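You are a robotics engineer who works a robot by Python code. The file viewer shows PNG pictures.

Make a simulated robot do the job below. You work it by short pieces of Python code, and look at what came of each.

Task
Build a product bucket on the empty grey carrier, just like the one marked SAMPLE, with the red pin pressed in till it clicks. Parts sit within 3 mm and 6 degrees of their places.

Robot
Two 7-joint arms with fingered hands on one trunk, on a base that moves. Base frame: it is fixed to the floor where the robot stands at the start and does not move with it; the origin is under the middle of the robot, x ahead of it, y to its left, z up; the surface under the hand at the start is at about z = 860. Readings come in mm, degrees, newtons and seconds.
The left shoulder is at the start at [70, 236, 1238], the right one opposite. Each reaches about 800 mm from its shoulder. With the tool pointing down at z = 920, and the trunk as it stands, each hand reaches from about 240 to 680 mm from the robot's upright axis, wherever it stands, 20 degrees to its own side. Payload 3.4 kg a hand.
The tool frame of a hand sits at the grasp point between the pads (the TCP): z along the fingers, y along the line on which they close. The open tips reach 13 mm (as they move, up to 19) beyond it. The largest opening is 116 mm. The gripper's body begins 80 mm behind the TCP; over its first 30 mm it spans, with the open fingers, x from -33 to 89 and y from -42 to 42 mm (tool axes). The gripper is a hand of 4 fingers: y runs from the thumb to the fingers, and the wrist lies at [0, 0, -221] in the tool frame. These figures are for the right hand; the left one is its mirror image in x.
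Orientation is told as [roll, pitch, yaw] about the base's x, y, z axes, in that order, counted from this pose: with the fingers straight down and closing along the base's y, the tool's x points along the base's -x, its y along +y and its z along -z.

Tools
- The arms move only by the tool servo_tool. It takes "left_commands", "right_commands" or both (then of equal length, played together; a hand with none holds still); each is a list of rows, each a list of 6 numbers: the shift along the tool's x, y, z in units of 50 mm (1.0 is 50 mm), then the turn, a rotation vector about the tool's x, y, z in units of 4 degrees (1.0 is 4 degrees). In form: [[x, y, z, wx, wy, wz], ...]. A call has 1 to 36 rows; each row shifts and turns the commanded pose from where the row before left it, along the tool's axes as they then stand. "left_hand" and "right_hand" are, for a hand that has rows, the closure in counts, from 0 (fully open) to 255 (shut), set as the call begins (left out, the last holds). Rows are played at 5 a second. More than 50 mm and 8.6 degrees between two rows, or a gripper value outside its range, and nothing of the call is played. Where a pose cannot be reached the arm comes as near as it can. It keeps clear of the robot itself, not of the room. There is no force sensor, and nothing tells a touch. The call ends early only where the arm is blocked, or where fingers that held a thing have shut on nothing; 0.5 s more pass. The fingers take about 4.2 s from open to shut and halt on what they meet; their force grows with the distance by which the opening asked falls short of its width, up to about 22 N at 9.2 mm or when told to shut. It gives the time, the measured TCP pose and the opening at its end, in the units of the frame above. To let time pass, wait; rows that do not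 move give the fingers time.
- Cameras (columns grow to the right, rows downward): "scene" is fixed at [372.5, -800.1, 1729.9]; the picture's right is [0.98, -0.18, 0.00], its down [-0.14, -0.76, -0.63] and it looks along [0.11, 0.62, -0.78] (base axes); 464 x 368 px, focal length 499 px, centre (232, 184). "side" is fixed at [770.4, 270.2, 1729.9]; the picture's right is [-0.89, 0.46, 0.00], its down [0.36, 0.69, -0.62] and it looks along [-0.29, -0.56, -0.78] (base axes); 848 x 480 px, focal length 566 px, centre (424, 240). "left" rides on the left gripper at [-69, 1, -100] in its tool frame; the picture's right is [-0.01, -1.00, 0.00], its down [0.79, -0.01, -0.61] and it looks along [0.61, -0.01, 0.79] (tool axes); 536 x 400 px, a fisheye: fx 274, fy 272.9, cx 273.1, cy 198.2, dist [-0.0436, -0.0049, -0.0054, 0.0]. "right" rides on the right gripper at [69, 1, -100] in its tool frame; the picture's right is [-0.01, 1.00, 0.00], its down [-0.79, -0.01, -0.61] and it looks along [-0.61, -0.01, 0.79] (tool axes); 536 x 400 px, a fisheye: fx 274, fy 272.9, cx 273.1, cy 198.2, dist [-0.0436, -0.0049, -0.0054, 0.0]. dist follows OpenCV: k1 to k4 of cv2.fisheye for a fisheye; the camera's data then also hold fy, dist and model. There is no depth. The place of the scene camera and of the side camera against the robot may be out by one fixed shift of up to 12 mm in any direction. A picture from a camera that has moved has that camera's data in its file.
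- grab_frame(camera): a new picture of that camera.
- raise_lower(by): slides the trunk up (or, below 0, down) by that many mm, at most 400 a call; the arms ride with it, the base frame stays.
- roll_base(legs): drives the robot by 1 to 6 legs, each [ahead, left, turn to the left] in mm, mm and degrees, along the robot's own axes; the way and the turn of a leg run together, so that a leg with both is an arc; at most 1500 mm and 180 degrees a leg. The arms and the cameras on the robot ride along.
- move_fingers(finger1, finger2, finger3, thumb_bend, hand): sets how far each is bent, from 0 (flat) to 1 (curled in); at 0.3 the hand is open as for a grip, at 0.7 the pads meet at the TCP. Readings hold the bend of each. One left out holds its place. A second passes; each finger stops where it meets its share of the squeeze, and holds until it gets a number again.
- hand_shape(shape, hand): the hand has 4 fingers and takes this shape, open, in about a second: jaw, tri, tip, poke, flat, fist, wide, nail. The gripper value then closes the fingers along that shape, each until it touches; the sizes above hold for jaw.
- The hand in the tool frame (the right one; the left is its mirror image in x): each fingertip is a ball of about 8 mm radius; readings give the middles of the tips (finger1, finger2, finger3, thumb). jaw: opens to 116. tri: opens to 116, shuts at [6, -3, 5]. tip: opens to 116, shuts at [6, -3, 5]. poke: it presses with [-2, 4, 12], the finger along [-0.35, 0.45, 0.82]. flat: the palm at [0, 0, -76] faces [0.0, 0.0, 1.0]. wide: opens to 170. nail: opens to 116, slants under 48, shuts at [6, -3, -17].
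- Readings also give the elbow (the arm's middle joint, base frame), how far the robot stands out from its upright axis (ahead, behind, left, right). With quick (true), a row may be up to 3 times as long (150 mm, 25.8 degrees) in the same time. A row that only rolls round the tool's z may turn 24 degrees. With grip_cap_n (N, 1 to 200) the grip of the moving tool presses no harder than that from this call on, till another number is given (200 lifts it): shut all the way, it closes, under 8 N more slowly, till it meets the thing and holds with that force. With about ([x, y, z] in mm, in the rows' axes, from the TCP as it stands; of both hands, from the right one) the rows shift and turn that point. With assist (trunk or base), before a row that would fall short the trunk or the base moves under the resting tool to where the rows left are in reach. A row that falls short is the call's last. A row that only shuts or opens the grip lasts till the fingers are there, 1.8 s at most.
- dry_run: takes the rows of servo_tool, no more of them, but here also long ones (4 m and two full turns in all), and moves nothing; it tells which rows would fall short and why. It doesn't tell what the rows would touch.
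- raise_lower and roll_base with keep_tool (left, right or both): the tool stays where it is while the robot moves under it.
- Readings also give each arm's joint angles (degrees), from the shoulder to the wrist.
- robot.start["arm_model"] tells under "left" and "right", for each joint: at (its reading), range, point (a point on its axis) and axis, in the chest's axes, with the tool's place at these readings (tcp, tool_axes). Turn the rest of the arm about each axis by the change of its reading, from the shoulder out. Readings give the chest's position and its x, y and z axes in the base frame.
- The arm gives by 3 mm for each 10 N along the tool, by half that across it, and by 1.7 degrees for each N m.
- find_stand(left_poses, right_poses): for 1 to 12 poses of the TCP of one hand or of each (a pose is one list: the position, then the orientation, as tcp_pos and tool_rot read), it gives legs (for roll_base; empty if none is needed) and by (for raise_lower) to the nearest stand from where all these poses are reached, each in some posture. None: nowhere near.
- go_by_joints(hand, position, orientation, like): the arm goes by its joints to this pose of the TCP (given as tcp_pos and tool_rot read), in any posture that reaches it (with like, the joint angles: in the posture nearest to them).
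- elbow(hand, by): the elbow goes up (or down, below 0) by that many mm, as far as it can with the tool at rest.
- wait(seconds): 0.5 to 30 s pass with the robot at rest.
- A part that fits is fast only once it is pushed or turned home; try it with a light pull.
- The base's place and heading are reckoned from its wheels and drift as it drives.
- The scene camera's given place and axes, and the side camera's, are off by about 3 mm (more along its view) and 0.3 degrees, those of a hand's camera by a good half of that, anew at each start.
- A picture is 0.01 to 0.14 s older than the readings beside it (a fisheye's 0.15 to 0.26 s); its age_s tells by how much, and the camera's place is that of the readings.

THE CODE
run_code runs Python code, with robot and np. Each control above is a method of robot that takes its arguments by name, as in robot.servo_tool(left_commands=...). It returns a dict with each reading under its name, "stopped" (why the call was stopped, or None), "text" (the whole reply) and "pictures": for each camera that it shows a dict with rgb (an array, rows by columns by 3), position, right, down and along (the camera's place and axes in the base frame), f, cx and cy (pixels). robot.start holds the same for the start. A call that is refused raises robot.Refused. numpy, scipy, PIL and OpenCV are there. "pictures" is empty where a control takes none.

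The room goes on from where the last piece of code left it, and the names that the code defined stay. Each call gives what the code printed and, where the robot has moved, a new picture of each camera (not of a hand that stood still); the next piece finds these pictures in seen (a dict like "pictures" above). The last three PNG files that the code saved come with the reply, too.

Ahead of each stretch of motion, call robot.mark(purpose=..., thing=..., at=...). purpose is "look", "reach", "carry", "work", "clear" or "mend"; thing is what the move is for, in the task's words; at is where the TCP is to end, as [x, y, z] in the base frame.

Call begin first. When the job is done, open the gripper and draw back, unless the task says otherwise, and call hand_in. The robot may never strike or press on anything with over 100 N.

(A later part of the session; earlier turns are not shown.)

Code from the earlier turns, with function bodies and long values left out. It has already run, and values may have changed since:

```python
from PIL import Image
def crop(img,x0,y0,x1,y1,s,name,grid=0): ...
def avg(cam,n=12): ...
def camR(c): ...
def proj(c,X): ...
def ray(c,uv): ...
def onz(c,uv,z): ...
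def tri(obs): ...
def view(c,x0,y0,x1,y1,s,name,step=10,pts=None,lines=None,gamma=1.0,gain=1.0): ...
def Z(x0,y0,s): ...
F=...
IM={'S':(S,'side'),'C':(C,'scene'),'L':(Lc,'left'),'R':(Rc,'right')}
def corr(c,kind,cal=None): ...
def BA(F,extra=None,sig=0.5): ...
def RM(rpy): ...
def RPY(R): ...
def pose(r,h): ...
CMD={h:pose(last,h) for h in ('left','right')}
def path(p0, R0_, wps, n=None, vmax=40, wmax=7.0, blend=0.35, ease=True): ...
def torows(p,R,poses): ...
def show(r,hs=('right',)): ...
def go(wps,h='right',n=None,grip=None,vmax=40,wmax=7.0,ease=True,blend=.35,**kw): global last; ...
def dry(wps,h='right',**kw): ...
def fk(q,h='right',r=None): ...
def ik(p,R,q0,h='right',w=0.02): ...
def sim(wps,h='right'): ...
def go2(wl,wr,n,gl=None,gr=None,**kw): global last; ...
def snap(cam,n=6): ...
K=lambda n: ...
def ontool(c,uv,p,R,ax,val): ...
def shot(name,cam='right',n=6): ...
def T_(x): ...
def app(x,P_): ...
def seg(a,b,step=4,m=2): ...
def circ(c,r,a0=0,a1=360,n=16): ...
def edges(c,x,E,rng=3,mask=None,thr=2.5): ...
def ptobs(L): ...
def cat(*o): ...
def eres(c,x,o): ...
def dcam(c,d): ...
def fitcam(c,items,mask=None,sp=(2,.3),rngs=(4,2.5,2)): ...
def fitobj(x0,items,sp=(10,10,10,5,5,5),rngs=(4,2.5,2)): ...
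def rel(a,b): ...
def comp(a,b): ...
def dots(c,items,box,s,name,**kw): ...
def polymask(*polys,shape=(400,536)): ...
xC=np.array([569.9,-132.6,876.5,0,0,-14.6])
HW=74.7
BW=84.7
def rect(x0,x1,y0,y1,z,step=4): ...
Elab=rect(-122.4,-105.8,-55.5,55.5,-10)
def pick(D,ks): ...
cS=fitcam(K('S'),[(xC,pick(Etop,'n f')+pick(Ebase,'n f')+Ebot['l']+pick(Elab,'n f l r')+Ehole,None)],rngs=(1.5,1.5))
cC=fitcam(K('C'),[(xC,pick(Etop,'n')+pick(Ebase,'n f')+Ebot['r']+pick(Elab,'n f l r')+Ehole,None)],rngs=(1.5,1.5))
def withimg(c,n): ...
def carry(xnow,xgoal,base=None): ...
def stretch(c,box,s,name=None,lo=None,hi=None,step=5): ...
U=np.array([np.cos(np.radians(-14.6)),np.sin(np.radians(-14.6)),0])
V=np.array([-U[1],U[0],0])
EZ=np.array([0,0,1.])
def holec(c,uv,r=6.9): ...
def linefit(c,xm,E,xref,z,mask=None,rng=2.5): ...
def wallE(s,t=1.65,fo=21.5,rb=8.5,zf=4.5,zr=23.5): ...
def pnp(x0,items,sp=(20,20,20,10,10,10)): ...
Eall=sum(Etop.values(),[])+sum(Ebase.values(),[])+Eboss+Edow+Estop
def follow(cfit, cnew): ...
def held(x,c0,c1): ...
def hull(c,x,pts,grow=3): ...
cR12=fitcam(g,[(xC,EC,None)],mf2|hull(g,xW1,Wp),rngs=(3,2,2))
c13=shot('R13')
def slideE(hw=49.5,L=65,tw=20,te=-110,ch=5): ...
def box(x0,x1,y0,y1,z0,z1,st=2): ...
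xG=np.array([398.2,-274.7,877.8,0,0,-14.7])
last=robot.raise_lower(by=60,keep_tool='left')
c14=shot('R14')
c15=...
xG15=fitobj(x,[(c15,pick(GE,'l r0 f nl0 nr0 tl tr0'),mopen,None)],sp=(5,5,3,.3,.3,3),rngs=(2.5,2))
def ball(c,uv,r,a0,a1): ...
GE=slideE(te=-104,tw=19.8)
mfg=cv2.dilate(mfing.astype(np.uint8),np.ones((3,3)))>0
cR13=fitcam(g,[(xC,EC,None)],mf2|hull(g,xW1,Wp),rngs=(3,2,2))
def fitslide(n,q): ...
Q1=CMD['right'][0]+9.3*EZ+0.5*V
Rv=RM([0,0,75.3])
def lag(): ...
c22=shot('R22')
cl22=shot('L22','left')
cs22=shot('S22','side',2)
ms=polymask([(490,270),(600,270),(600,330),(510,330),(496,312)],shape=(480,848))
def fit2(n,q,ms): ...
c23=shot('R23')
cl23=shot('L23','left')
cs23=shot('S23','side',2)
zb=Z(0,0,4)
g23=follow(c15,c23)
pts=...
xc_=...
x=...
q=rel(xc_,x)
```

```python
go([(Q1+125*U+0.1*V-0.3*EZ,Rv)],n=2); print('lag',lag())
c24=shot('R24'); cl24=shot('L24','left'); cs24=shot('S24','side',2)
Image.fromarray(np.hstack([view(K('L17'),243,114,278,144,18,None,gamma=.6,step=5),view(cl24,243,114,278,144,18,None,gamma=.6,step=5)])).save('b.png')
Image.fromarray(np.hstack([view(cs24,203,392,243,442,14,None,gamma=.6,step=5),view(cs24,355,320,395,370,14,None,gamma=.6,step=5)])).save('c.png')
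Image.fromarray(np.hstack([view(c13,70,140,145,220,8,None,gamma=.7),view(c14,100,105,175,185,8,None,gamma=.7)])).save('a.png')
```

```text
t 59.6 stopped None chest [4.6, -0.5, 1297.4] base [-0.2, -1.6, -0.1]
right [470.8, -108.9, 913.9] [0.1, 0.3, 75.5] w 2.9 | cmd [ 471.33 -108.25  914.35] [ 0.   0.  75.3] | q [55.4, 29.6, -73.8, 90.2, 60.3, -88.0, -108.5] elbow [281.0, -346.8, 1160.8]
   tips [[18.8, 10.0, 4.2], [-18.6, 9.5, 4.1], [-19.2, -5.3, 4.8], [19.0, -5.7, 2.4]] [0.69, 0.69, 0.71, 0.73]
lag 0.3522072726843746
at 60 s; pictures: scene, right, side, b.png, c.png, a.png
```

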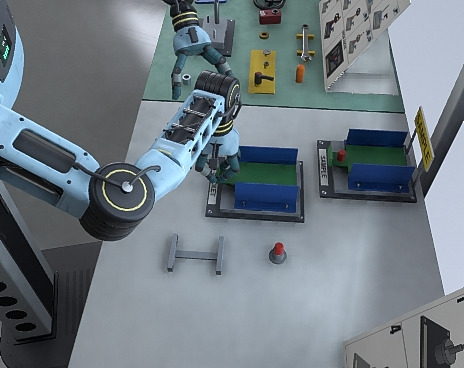

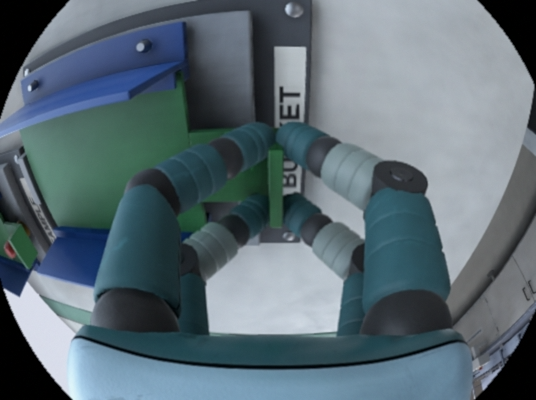

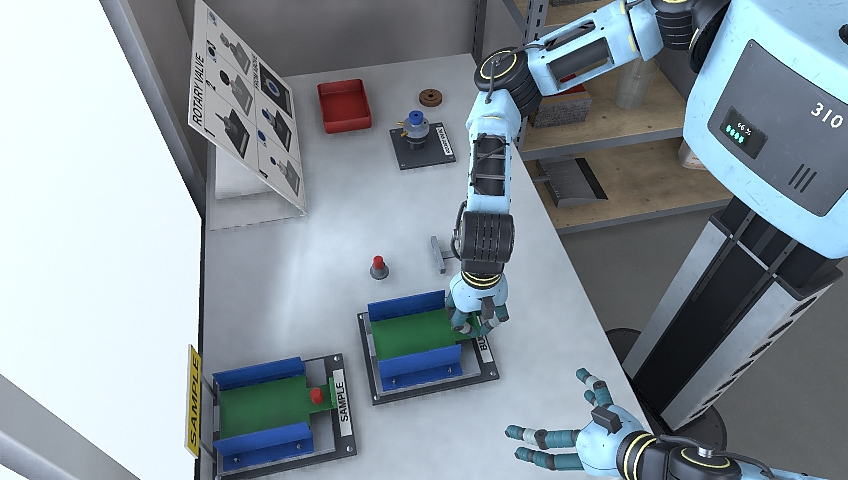

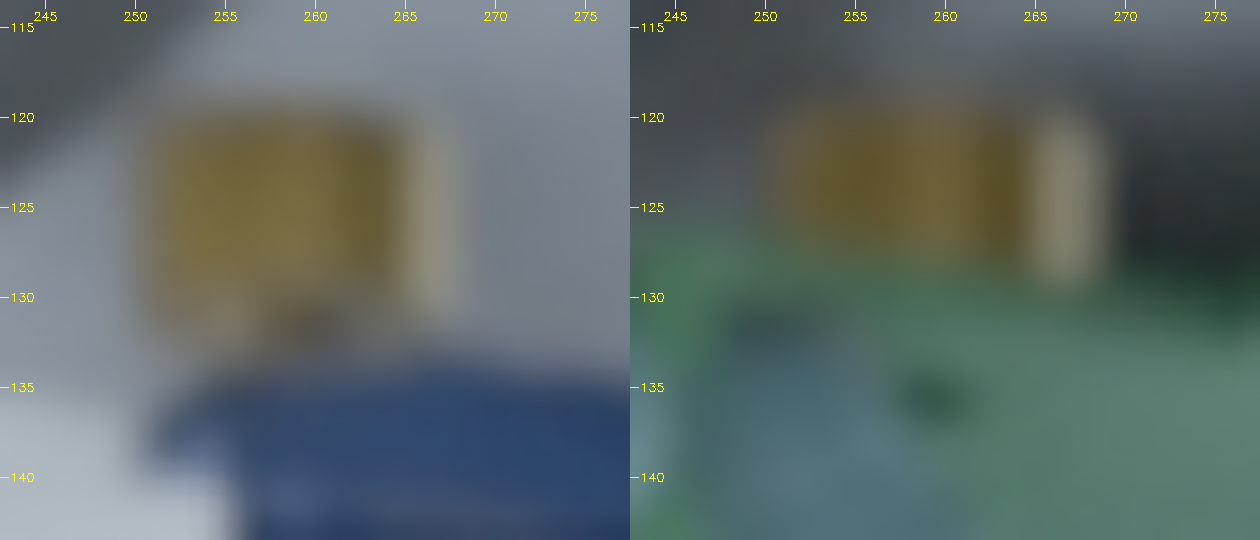

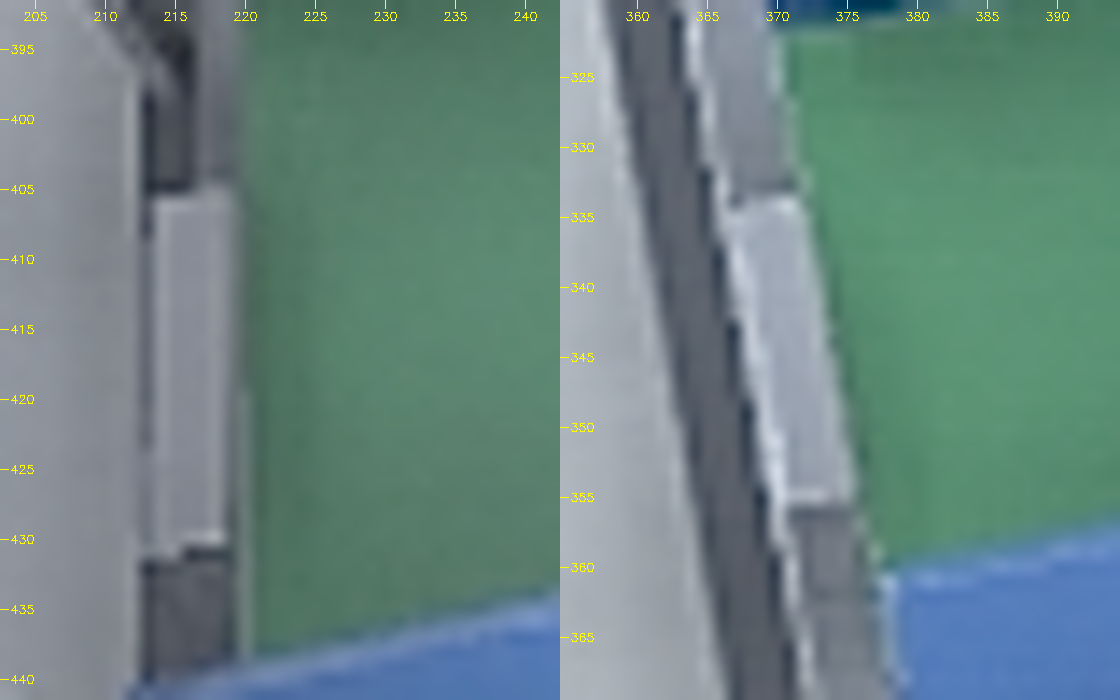

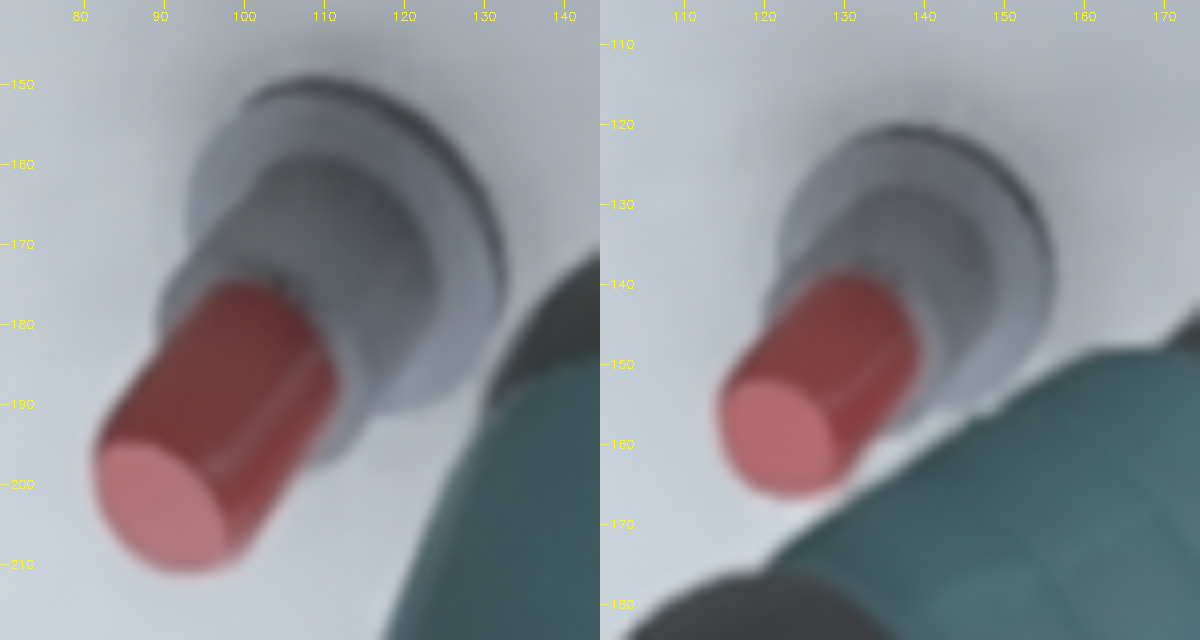

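```python
p,R=CMD['right']
robot.mark(purpose='clear',thing='green floor slide',at=(p+62*EZ).round(1).tolist())
go([(p,R)],n=1,grip=200)
go([(p+62*EZ,R)],n=4)
c25=shot('R25'); cs25=shot('S25','side',2)
robot.mark(purpose='reach',thing='red pin',at=[556,-305,893])
last=robot.hand_shape(shape='tri',hand='right'); show(last)
c26=shot('R26')
view(c26,150,50,330,190,7,'a.png',gamma=.7)
stretch(c26,(218,98,254,134),20,'b.png')
```

```text
t 60.8 stopped None chest [4.5, -0.5, 1297.4] base [-0.2, -1.6, -0.1]
right [471.2, -108.2, 913.9] [0.0, 0.4, 75.3] w 25.4 | cmd [ 471.33 -108.25  914.35] [ 0.   0.  75.3] | q [55.5, 29.7, -73.9, 90.3, 60.2, -88.1, -108.4] elbow [281.0, -346.8, 1160.8]
   tips [[18.4, 21.2, 4.6], [-18.5, 21.0, 4.8], [-19.4, -19.9, 4.5], [18.7, -19.9, 4.6]] [0.61, 0.61, 0.62, 0.62]
t 62.2 stopped None chest [4.6, -0.5, 1297.4] base [-0.2, -1.6, -0.1]
right [470.2, -108.3, 976.8] [0.0, 0.4, 75.3] w 25.1 | cmd [ 471.33 -108.25  976.35] [ 0.   0.  75.3] | q [59.9, 31.1, -70.2, 96.0, 64.6, -95.6, -106.2] elbow [289.9, -354.2, 1184.1]
   tips [[19.1, 19.7, 5.4], [-18.5, 21.0, 4.8], [-19.4, -19.9, 4.5], [19.0, -22.0, 4.4]] [0.61, 0.61, 0.62, 0.62]
t 63.1 stopped None chest [4.5, -0.6, 1297.4] base [-0.2, -1.6, -0.1]
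right [470.1, -108.4, 976.8] [0.0, 0.4, 75.3] w 114.3 | cmd [ 471.33 -108.25  976.35] [ 0.   0.  75.3] | q [59.9, 31.1, -70.2, 95.9, 64.7, -95.6, -106.2] elbow [289.9, -354.2, 1184.1]
   tips [[19.2, 64.0, 4.8], [-18.4, 64.2, 4.7], [-18.8, -64.6, 5.0], [19.7, -65.2, 5.6]] [0.31, 0.31, 0.31, 0.31]
at 63 s; pictures: scene, right, side, a.png, b.png
```

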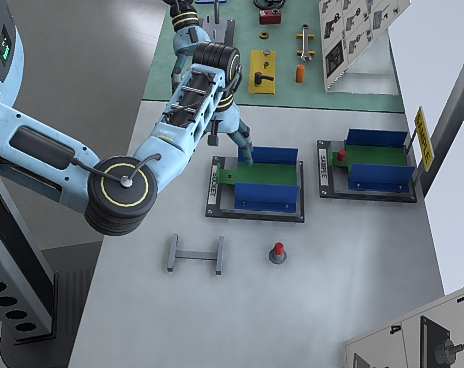

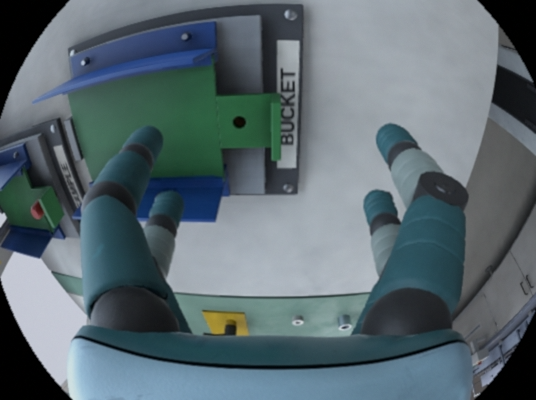

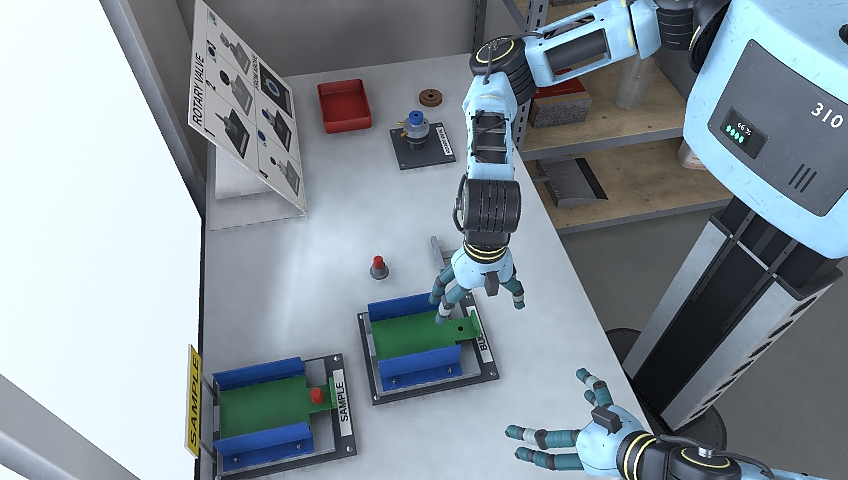

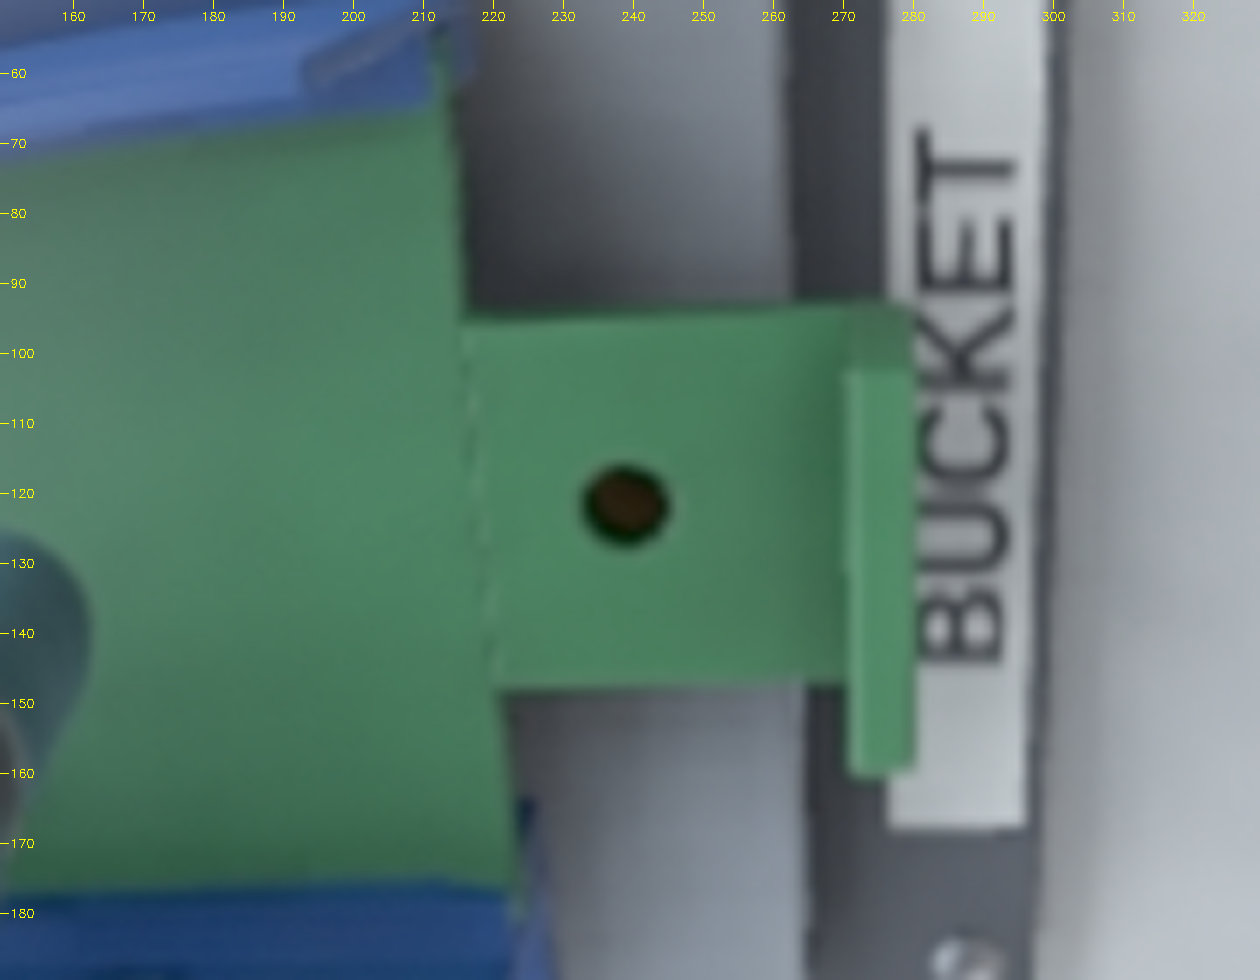

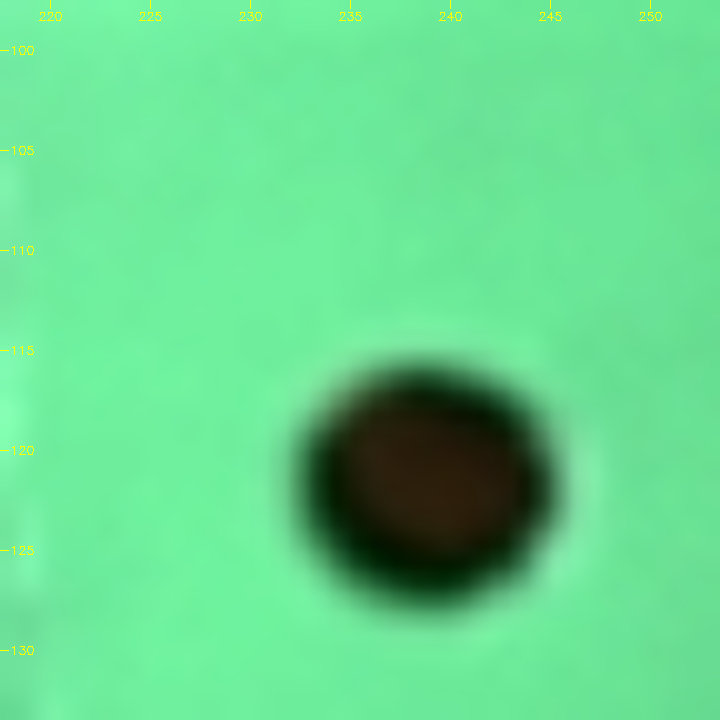

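```python
g14=follow(cR12,c14)
print(tri([(cR13,(89.6,202.8)),(g14,(121.6,159.3)),(K('S'),F['pin']['S']),(K('C'),F['pin']['C']),(K('R'),F['pin']['R'])]), onz(cR13,(89.6,202.8),897.5),onz(g14,(121.6,159.3),897.5))
GP=np.array([19,0,4.5]); Rp=RM([0,-20,-14.6])
tcp=lambda g,R=Rp:np.array(g,float)-R@GP
pin0=np.array([556.0,-305.3,889.5])
wp=[([515,-205,975],[0,-10,25]),(tcp(pin0+[0,0,52]),Rp),(tcp(pin0+[0,0,32]),Rp)]
r=dry(wp+[(tcp(pin0),Rp),(tcp(pin0+[0,0,70]),Rp),(tcp([492,-112,970]),Rp),(tcp([492,-112,900]),Rp)])
if 'every row' in r['text']:
    go(wp,vmax=30,wmax=8,blend=.45,grip=170)
    c27=shot('R27'); view(c27,170,60,370,240,6,'a.png',gamma=.7)
```

```text
(array([ 556.27, -305.97,  899.31]), [0.5, 1.7, 1.2, 0.6, 1.3]) [ 557.8  -308.13  897.5 ] [ 557.7  -309.41  897.5 ]
every row is in reach
right fingertips at the last pose, as now bent (base frame): [[508.0, -50.0, 899.0], [543.0, -59.0, 912.0], [511.0, -183.0, 912.0], [476.0, -175.0, 899.0]]
t 67.2 stopped None chest [3.6, -1.3, 1296.0] base [-0.2, -1.6, -0.1]
right [572.2, -310.7, 931.9] [-0.2, -20.0, -14.4] w 38.5 | cmd [ 571.79 -309.41  932.23] [  0.  -20.  -14.6] | q [46.3, 48.8, -56.7, 87.8, 47.8, -73.2, -41.4] elbow [226.2, -425.7, 1171.1]
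   tips [[18.9, 27.1, 4.1], [-19.2, 27.8, 3.5], [-19.1, -26.4, 4.1], [19.0, -27.1, 4.6]] [0.57, 0.57, 0.57, 0.57]
at 67 s; pictures: scene, right, side, a.png
```

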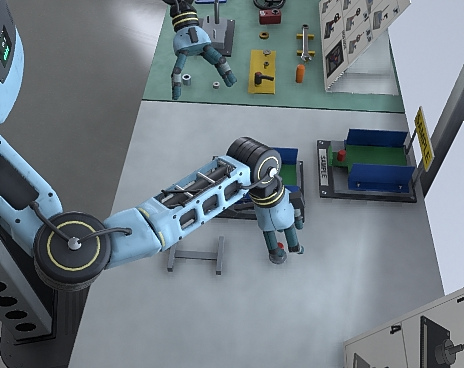

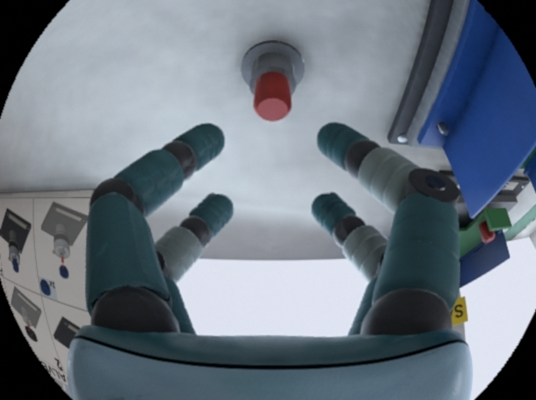

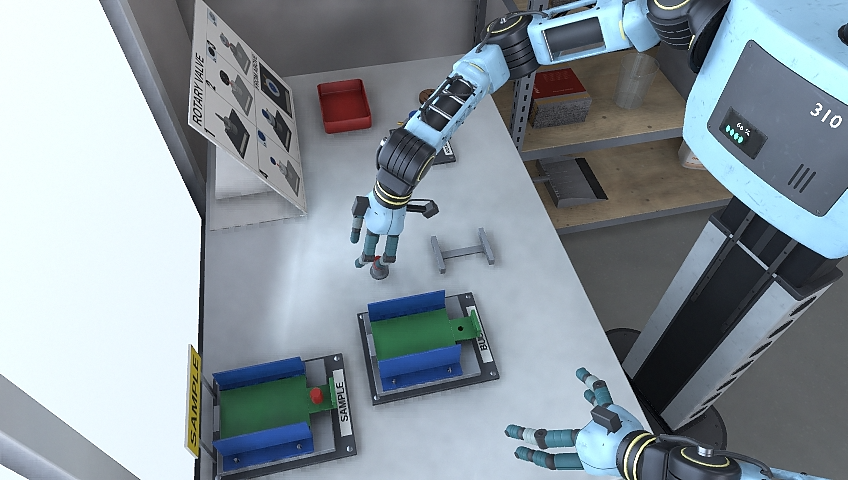

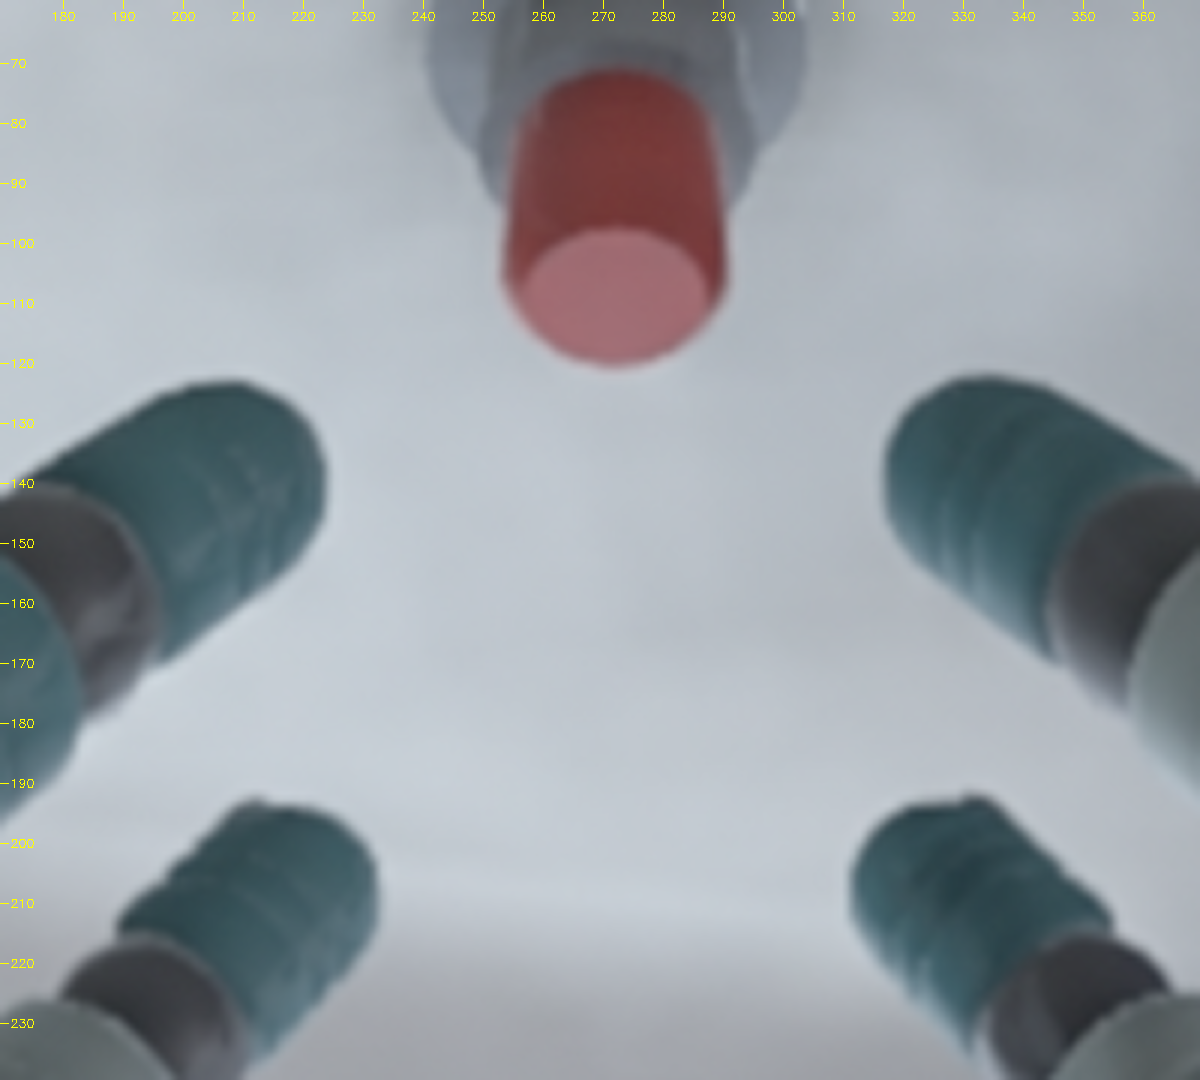

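```python
def redmask(c):
    im=c['rgb'].astype(float); return (im[...,0]-im[...,1])/(im.sum(2)+30)
def tipmid(c,ua=(334.5,139.5),ub=(206,141)):
    ba=ball(c,ua,18,140,280);bb=ball(c,ub,18,-110,40); d=ray(c,ba[:2])+ray(c,bb[:2]); R=c['cmd'][1]
    return c['position']+d*104/(R.T@d)[2]
m27=tipmid(c27); print('tips',m27,'read',c27['read'][0]+c27['read'][1]@GP,'cmd',c27['cmd'][0]+Rp@GP)
for dz in (21,23,25):
    t=onz(c27,(272.0,109.2),m27[2]-dz); d=np.linalg.norm(t-c27['position'])
    print(dz,'du',(t-m27)@U,'dv',(t-m27)@V,'top dia',np.linalg.norm(ray(c27,(256.7,109))-ray(c27,(287.3,109)))*d,'head dia',np.linalg.norm(ray(c27,(253,106))-ray(c27,(290.8,106)))*(d+1.5))
cs27=shot('S27','side',2);cc27=shot('C27','scene',2);cl27=shot('L27','left')
p,R=c27['read']; tp=p+c27['tips']@R.T
PP=np.vstack([tp,[556.2,-305.5,898.3]])
Image.fromarray(np.hstack([view(cs27,345,225,405,285,11,None,gamma=.7,pts=PP),view(cc27,255,215,315,275,11,None,gamma=.7,pts=PP)])).save('a.png')
view(cl27,255,165,325,215,16,'b.png',gamma=.7,pts=PP)
```

```text
tips [ 554.86 -305.37  920.24] read [ 556.39 -306.66  921.17] cmd [ 556.  -305.3  921.5]
21 du 0.7714764600997528 dv 0.5707305203110774 top dia 14.423386272460835 head dia 18.001059205491202
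23 du 2.3748253237843313 dv 0.551287547138229 top dia 14.705783804982264 head dia 18.34951232606207
25 du 3.97817418746891 dv 0.5318445739653809 top dia 14.988181337503692 head dia 18.69796544663293
at 67 s; pictures: a.png, b.png
```

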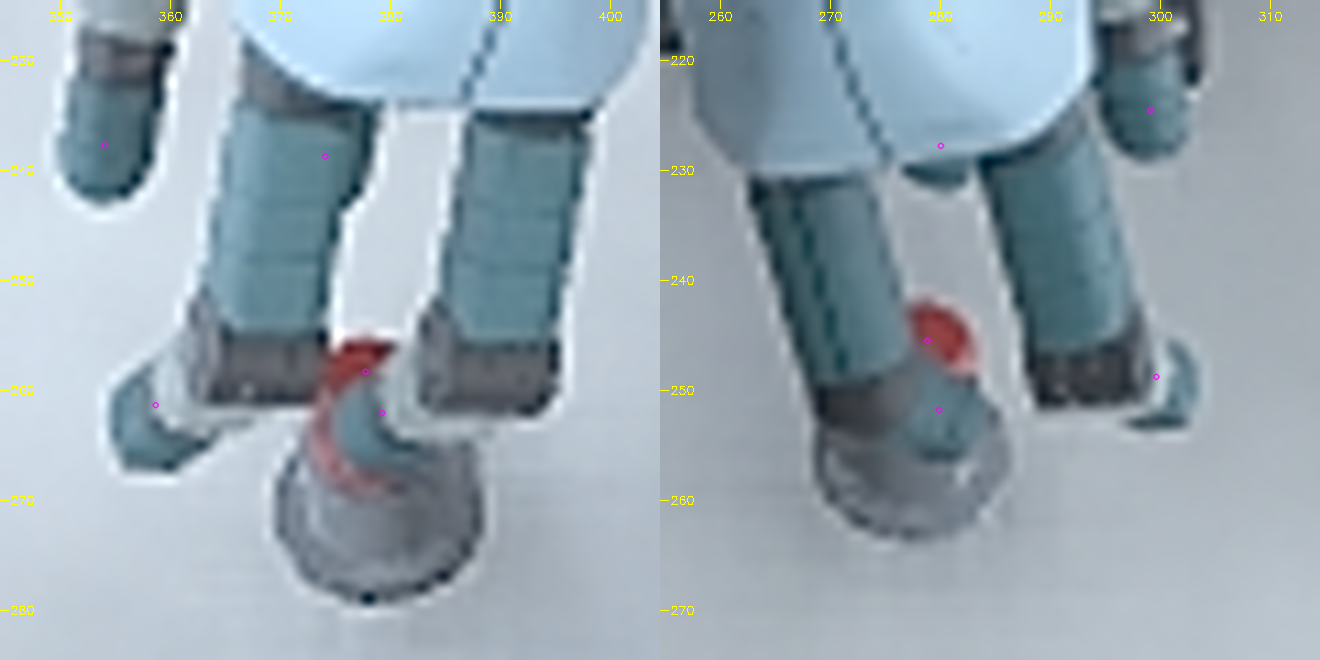

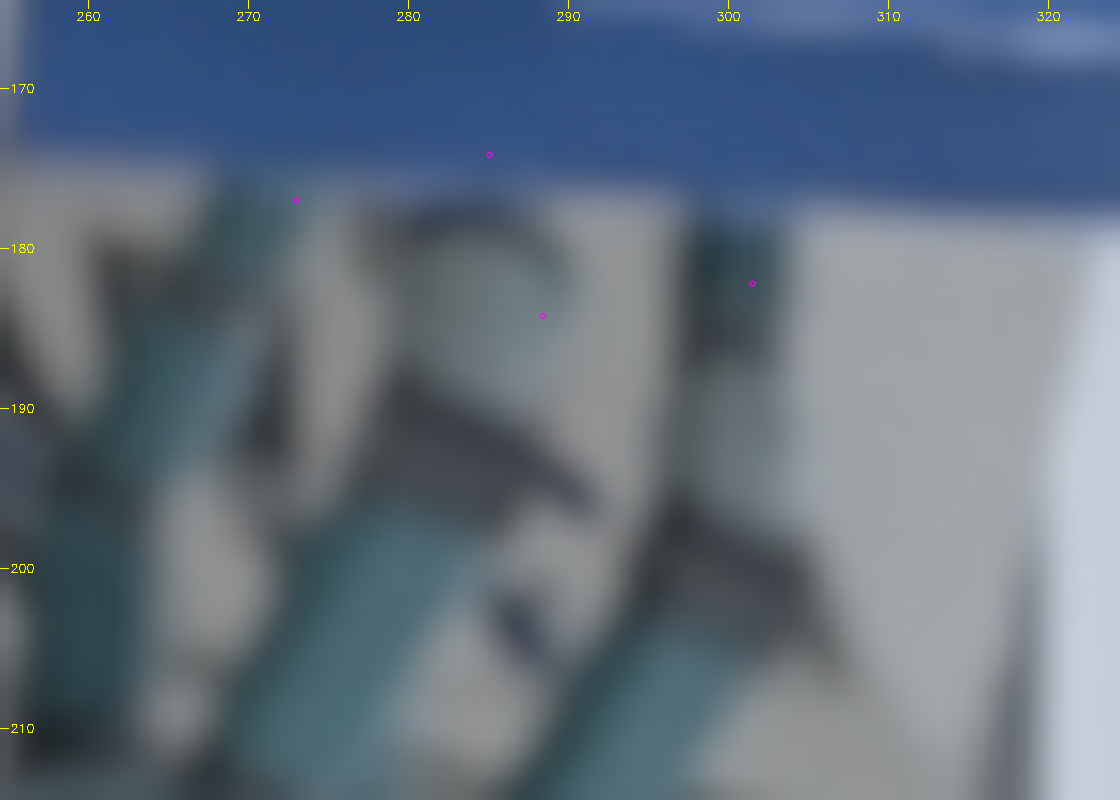

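```python
p,R=CMD['right']; pp=p+.4*U+.5*V-31*EZ
go([(pp,R)],n=4,grip=190)
c28=shot('R28'); cs28=shot('S28','side',2);cc28=shot('C28','scene',2)
view(c28,200,70,345,190,8,'a.png',gamma=.7)
p,R=c28['read']; PP=np.vstack([p+c28['tips']@R.T,[556.2,-305.5,898.3]])
Image.fromarray(np.hstack([view(cs28,345,235,405,295,11,None,gamma=.7,pts=PP),view(cc28,255,222,315,282,11,None,gamma=.7,pts=PP)])).save('b.png')
```

```text
t 68.3 stopped None chest [3.7, -1.3, 1296.0] base [-0.2, -1.6, -0.1]
right [573.6, -309.1, 901.2] [-0.2, -20.0, -14.4] w 29.2 | cmd [ 572.3  -309.03  901.23] [  0.  -20.  -14.6] | q [44.5, 46.6, -57.8, 83.8, 45.8, -69.4, -41.7] elbow [224.4, -419.0, 1161.7]
   tips [[18.9, 21.7, 4.8], [-18.9, 22.0, 4.7], [-18.4, -22.0, 4.4], [19.1, -23.4, 5.1]] [0.6, 0.6, 0.6, 0.6]
at 68 s; pictures: scene, right, side, a.png, b.png
```

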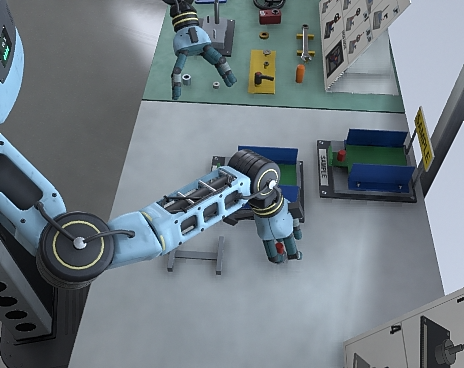

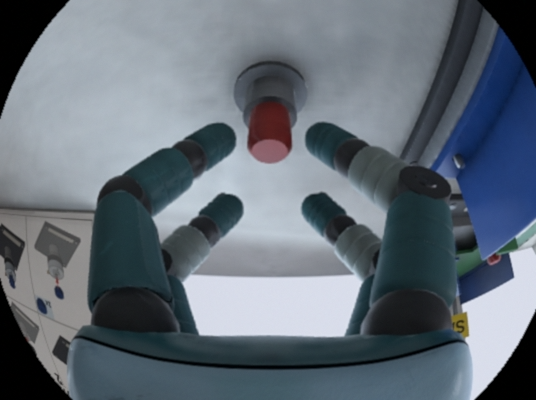

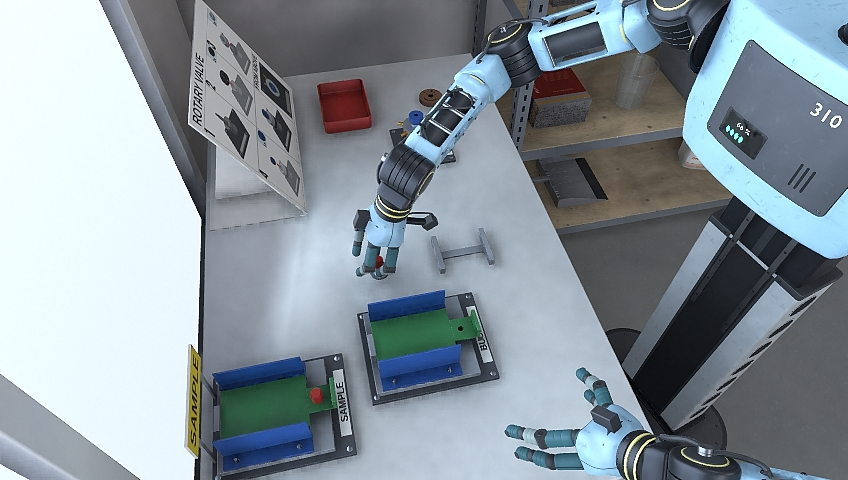

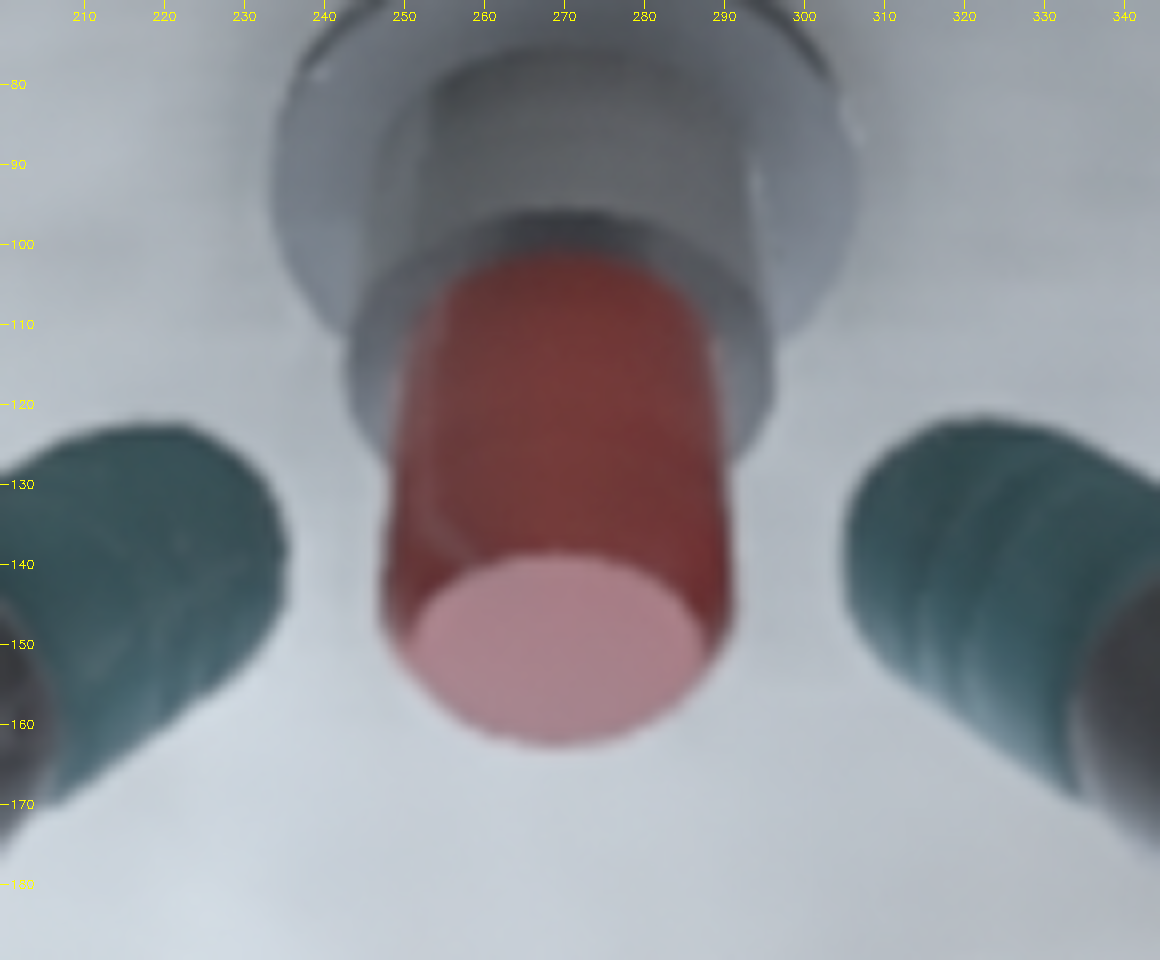

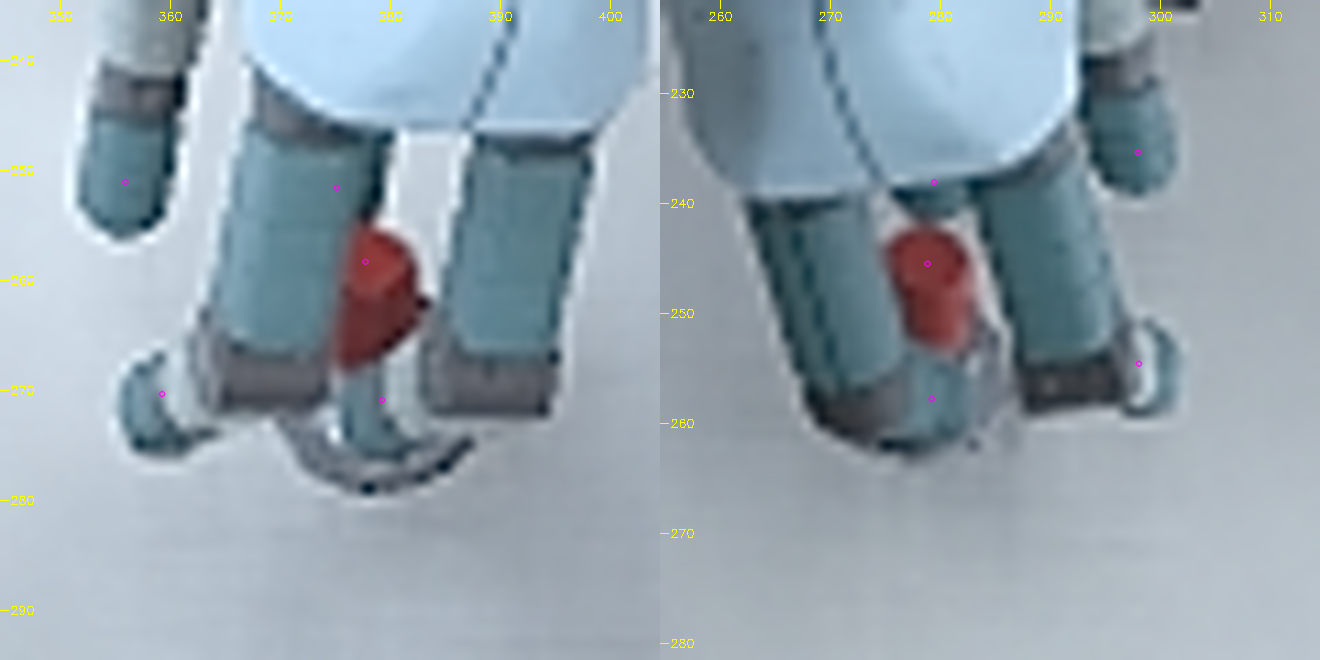

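```python
g28=follow(c27,c28); m28=tipmid(g28,(322.5,139),(218,140.5))
t,e=tri([(c27,(272.0,109.2)),(g28,(269.2,150.9))]); print(t,e,'du',(t-m28)@U,'dv',(t-m28)@V,'dz',(t-m28)[2], 'dia',np.linalg.norm(ray(g28,(247,146))-ray(g28,(291.3,146)))*(np.linalg.norm(t-g28['position'])+1.2))
print(np.linalg.norm(m28-g28['position']))
```

```text
[ 565.33 -307.97  886.71] [0.3, 0.3] du 10.388487226553972 dv -0.28787069940417237 dz -2.5372392946630953 dia 20.13864053032638
114.75456574066159
at 68 s; pictures: none, as the robot has not moved
```

```python
print(IM['R27'][0]['position'],IM['R28'][0]['position'],IM['R27'][0]['along'],IM['R28'][0]['along'],IM['R28'][0]['age_s'])
last=robot.wait(seconds=0.5); show(last)
c29=shot('R29');cs29=shot('S29','side',2);cc29=shot('C29','scene',2)
view(c29,200,50,345,190,7,'a.png',gamma=.7)
view(c27,200,20,345,160,7,'b.png',gamma=.7)
Image.fromarray(np.vstack([np.hstack([view(K(n),360,245,400,285,12,None,gamma=.7) for n in('S25','S27','S29')]),np.hstack([view(K(n),260,230,300,270,12,None,gamma=.7) for n in('C23','C27','C29')])])).save('c.png')
```

```text
[ 475.9 -284.6 1001.9] [ 476.9 -282.3  972.3] [ 0.81 -0.22 -0.54] [ 0.81 -0.22 -0.54] 0.198
t 68.8 stopped None chest [3.6, -1.3, 1296.0] base [-0.2, -1.6, -0.1]
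right [573.5, -309.1, 901.2] [-0.2, -20.0, -14.4] w 29.5 | cmd [ 572.3  -309.03  901.23] [  0.  -20.  -14.6] | q [44.5, 46.6, -57.8, 83.8, 45.8, -69.4, -41.6] elbow [224.4, -419.0, 1161.7]
   tips [[18.6, 22.4, 4.8], [-18.9, 22.0, 4.7], [-18.4, -22.0, 4.4], [19.1, -23.4, 5.1]] [0.6, 0.6, 0.6, 0.6]
at 69 s; pictures: scene, side, a.png, b.png, c.png
```

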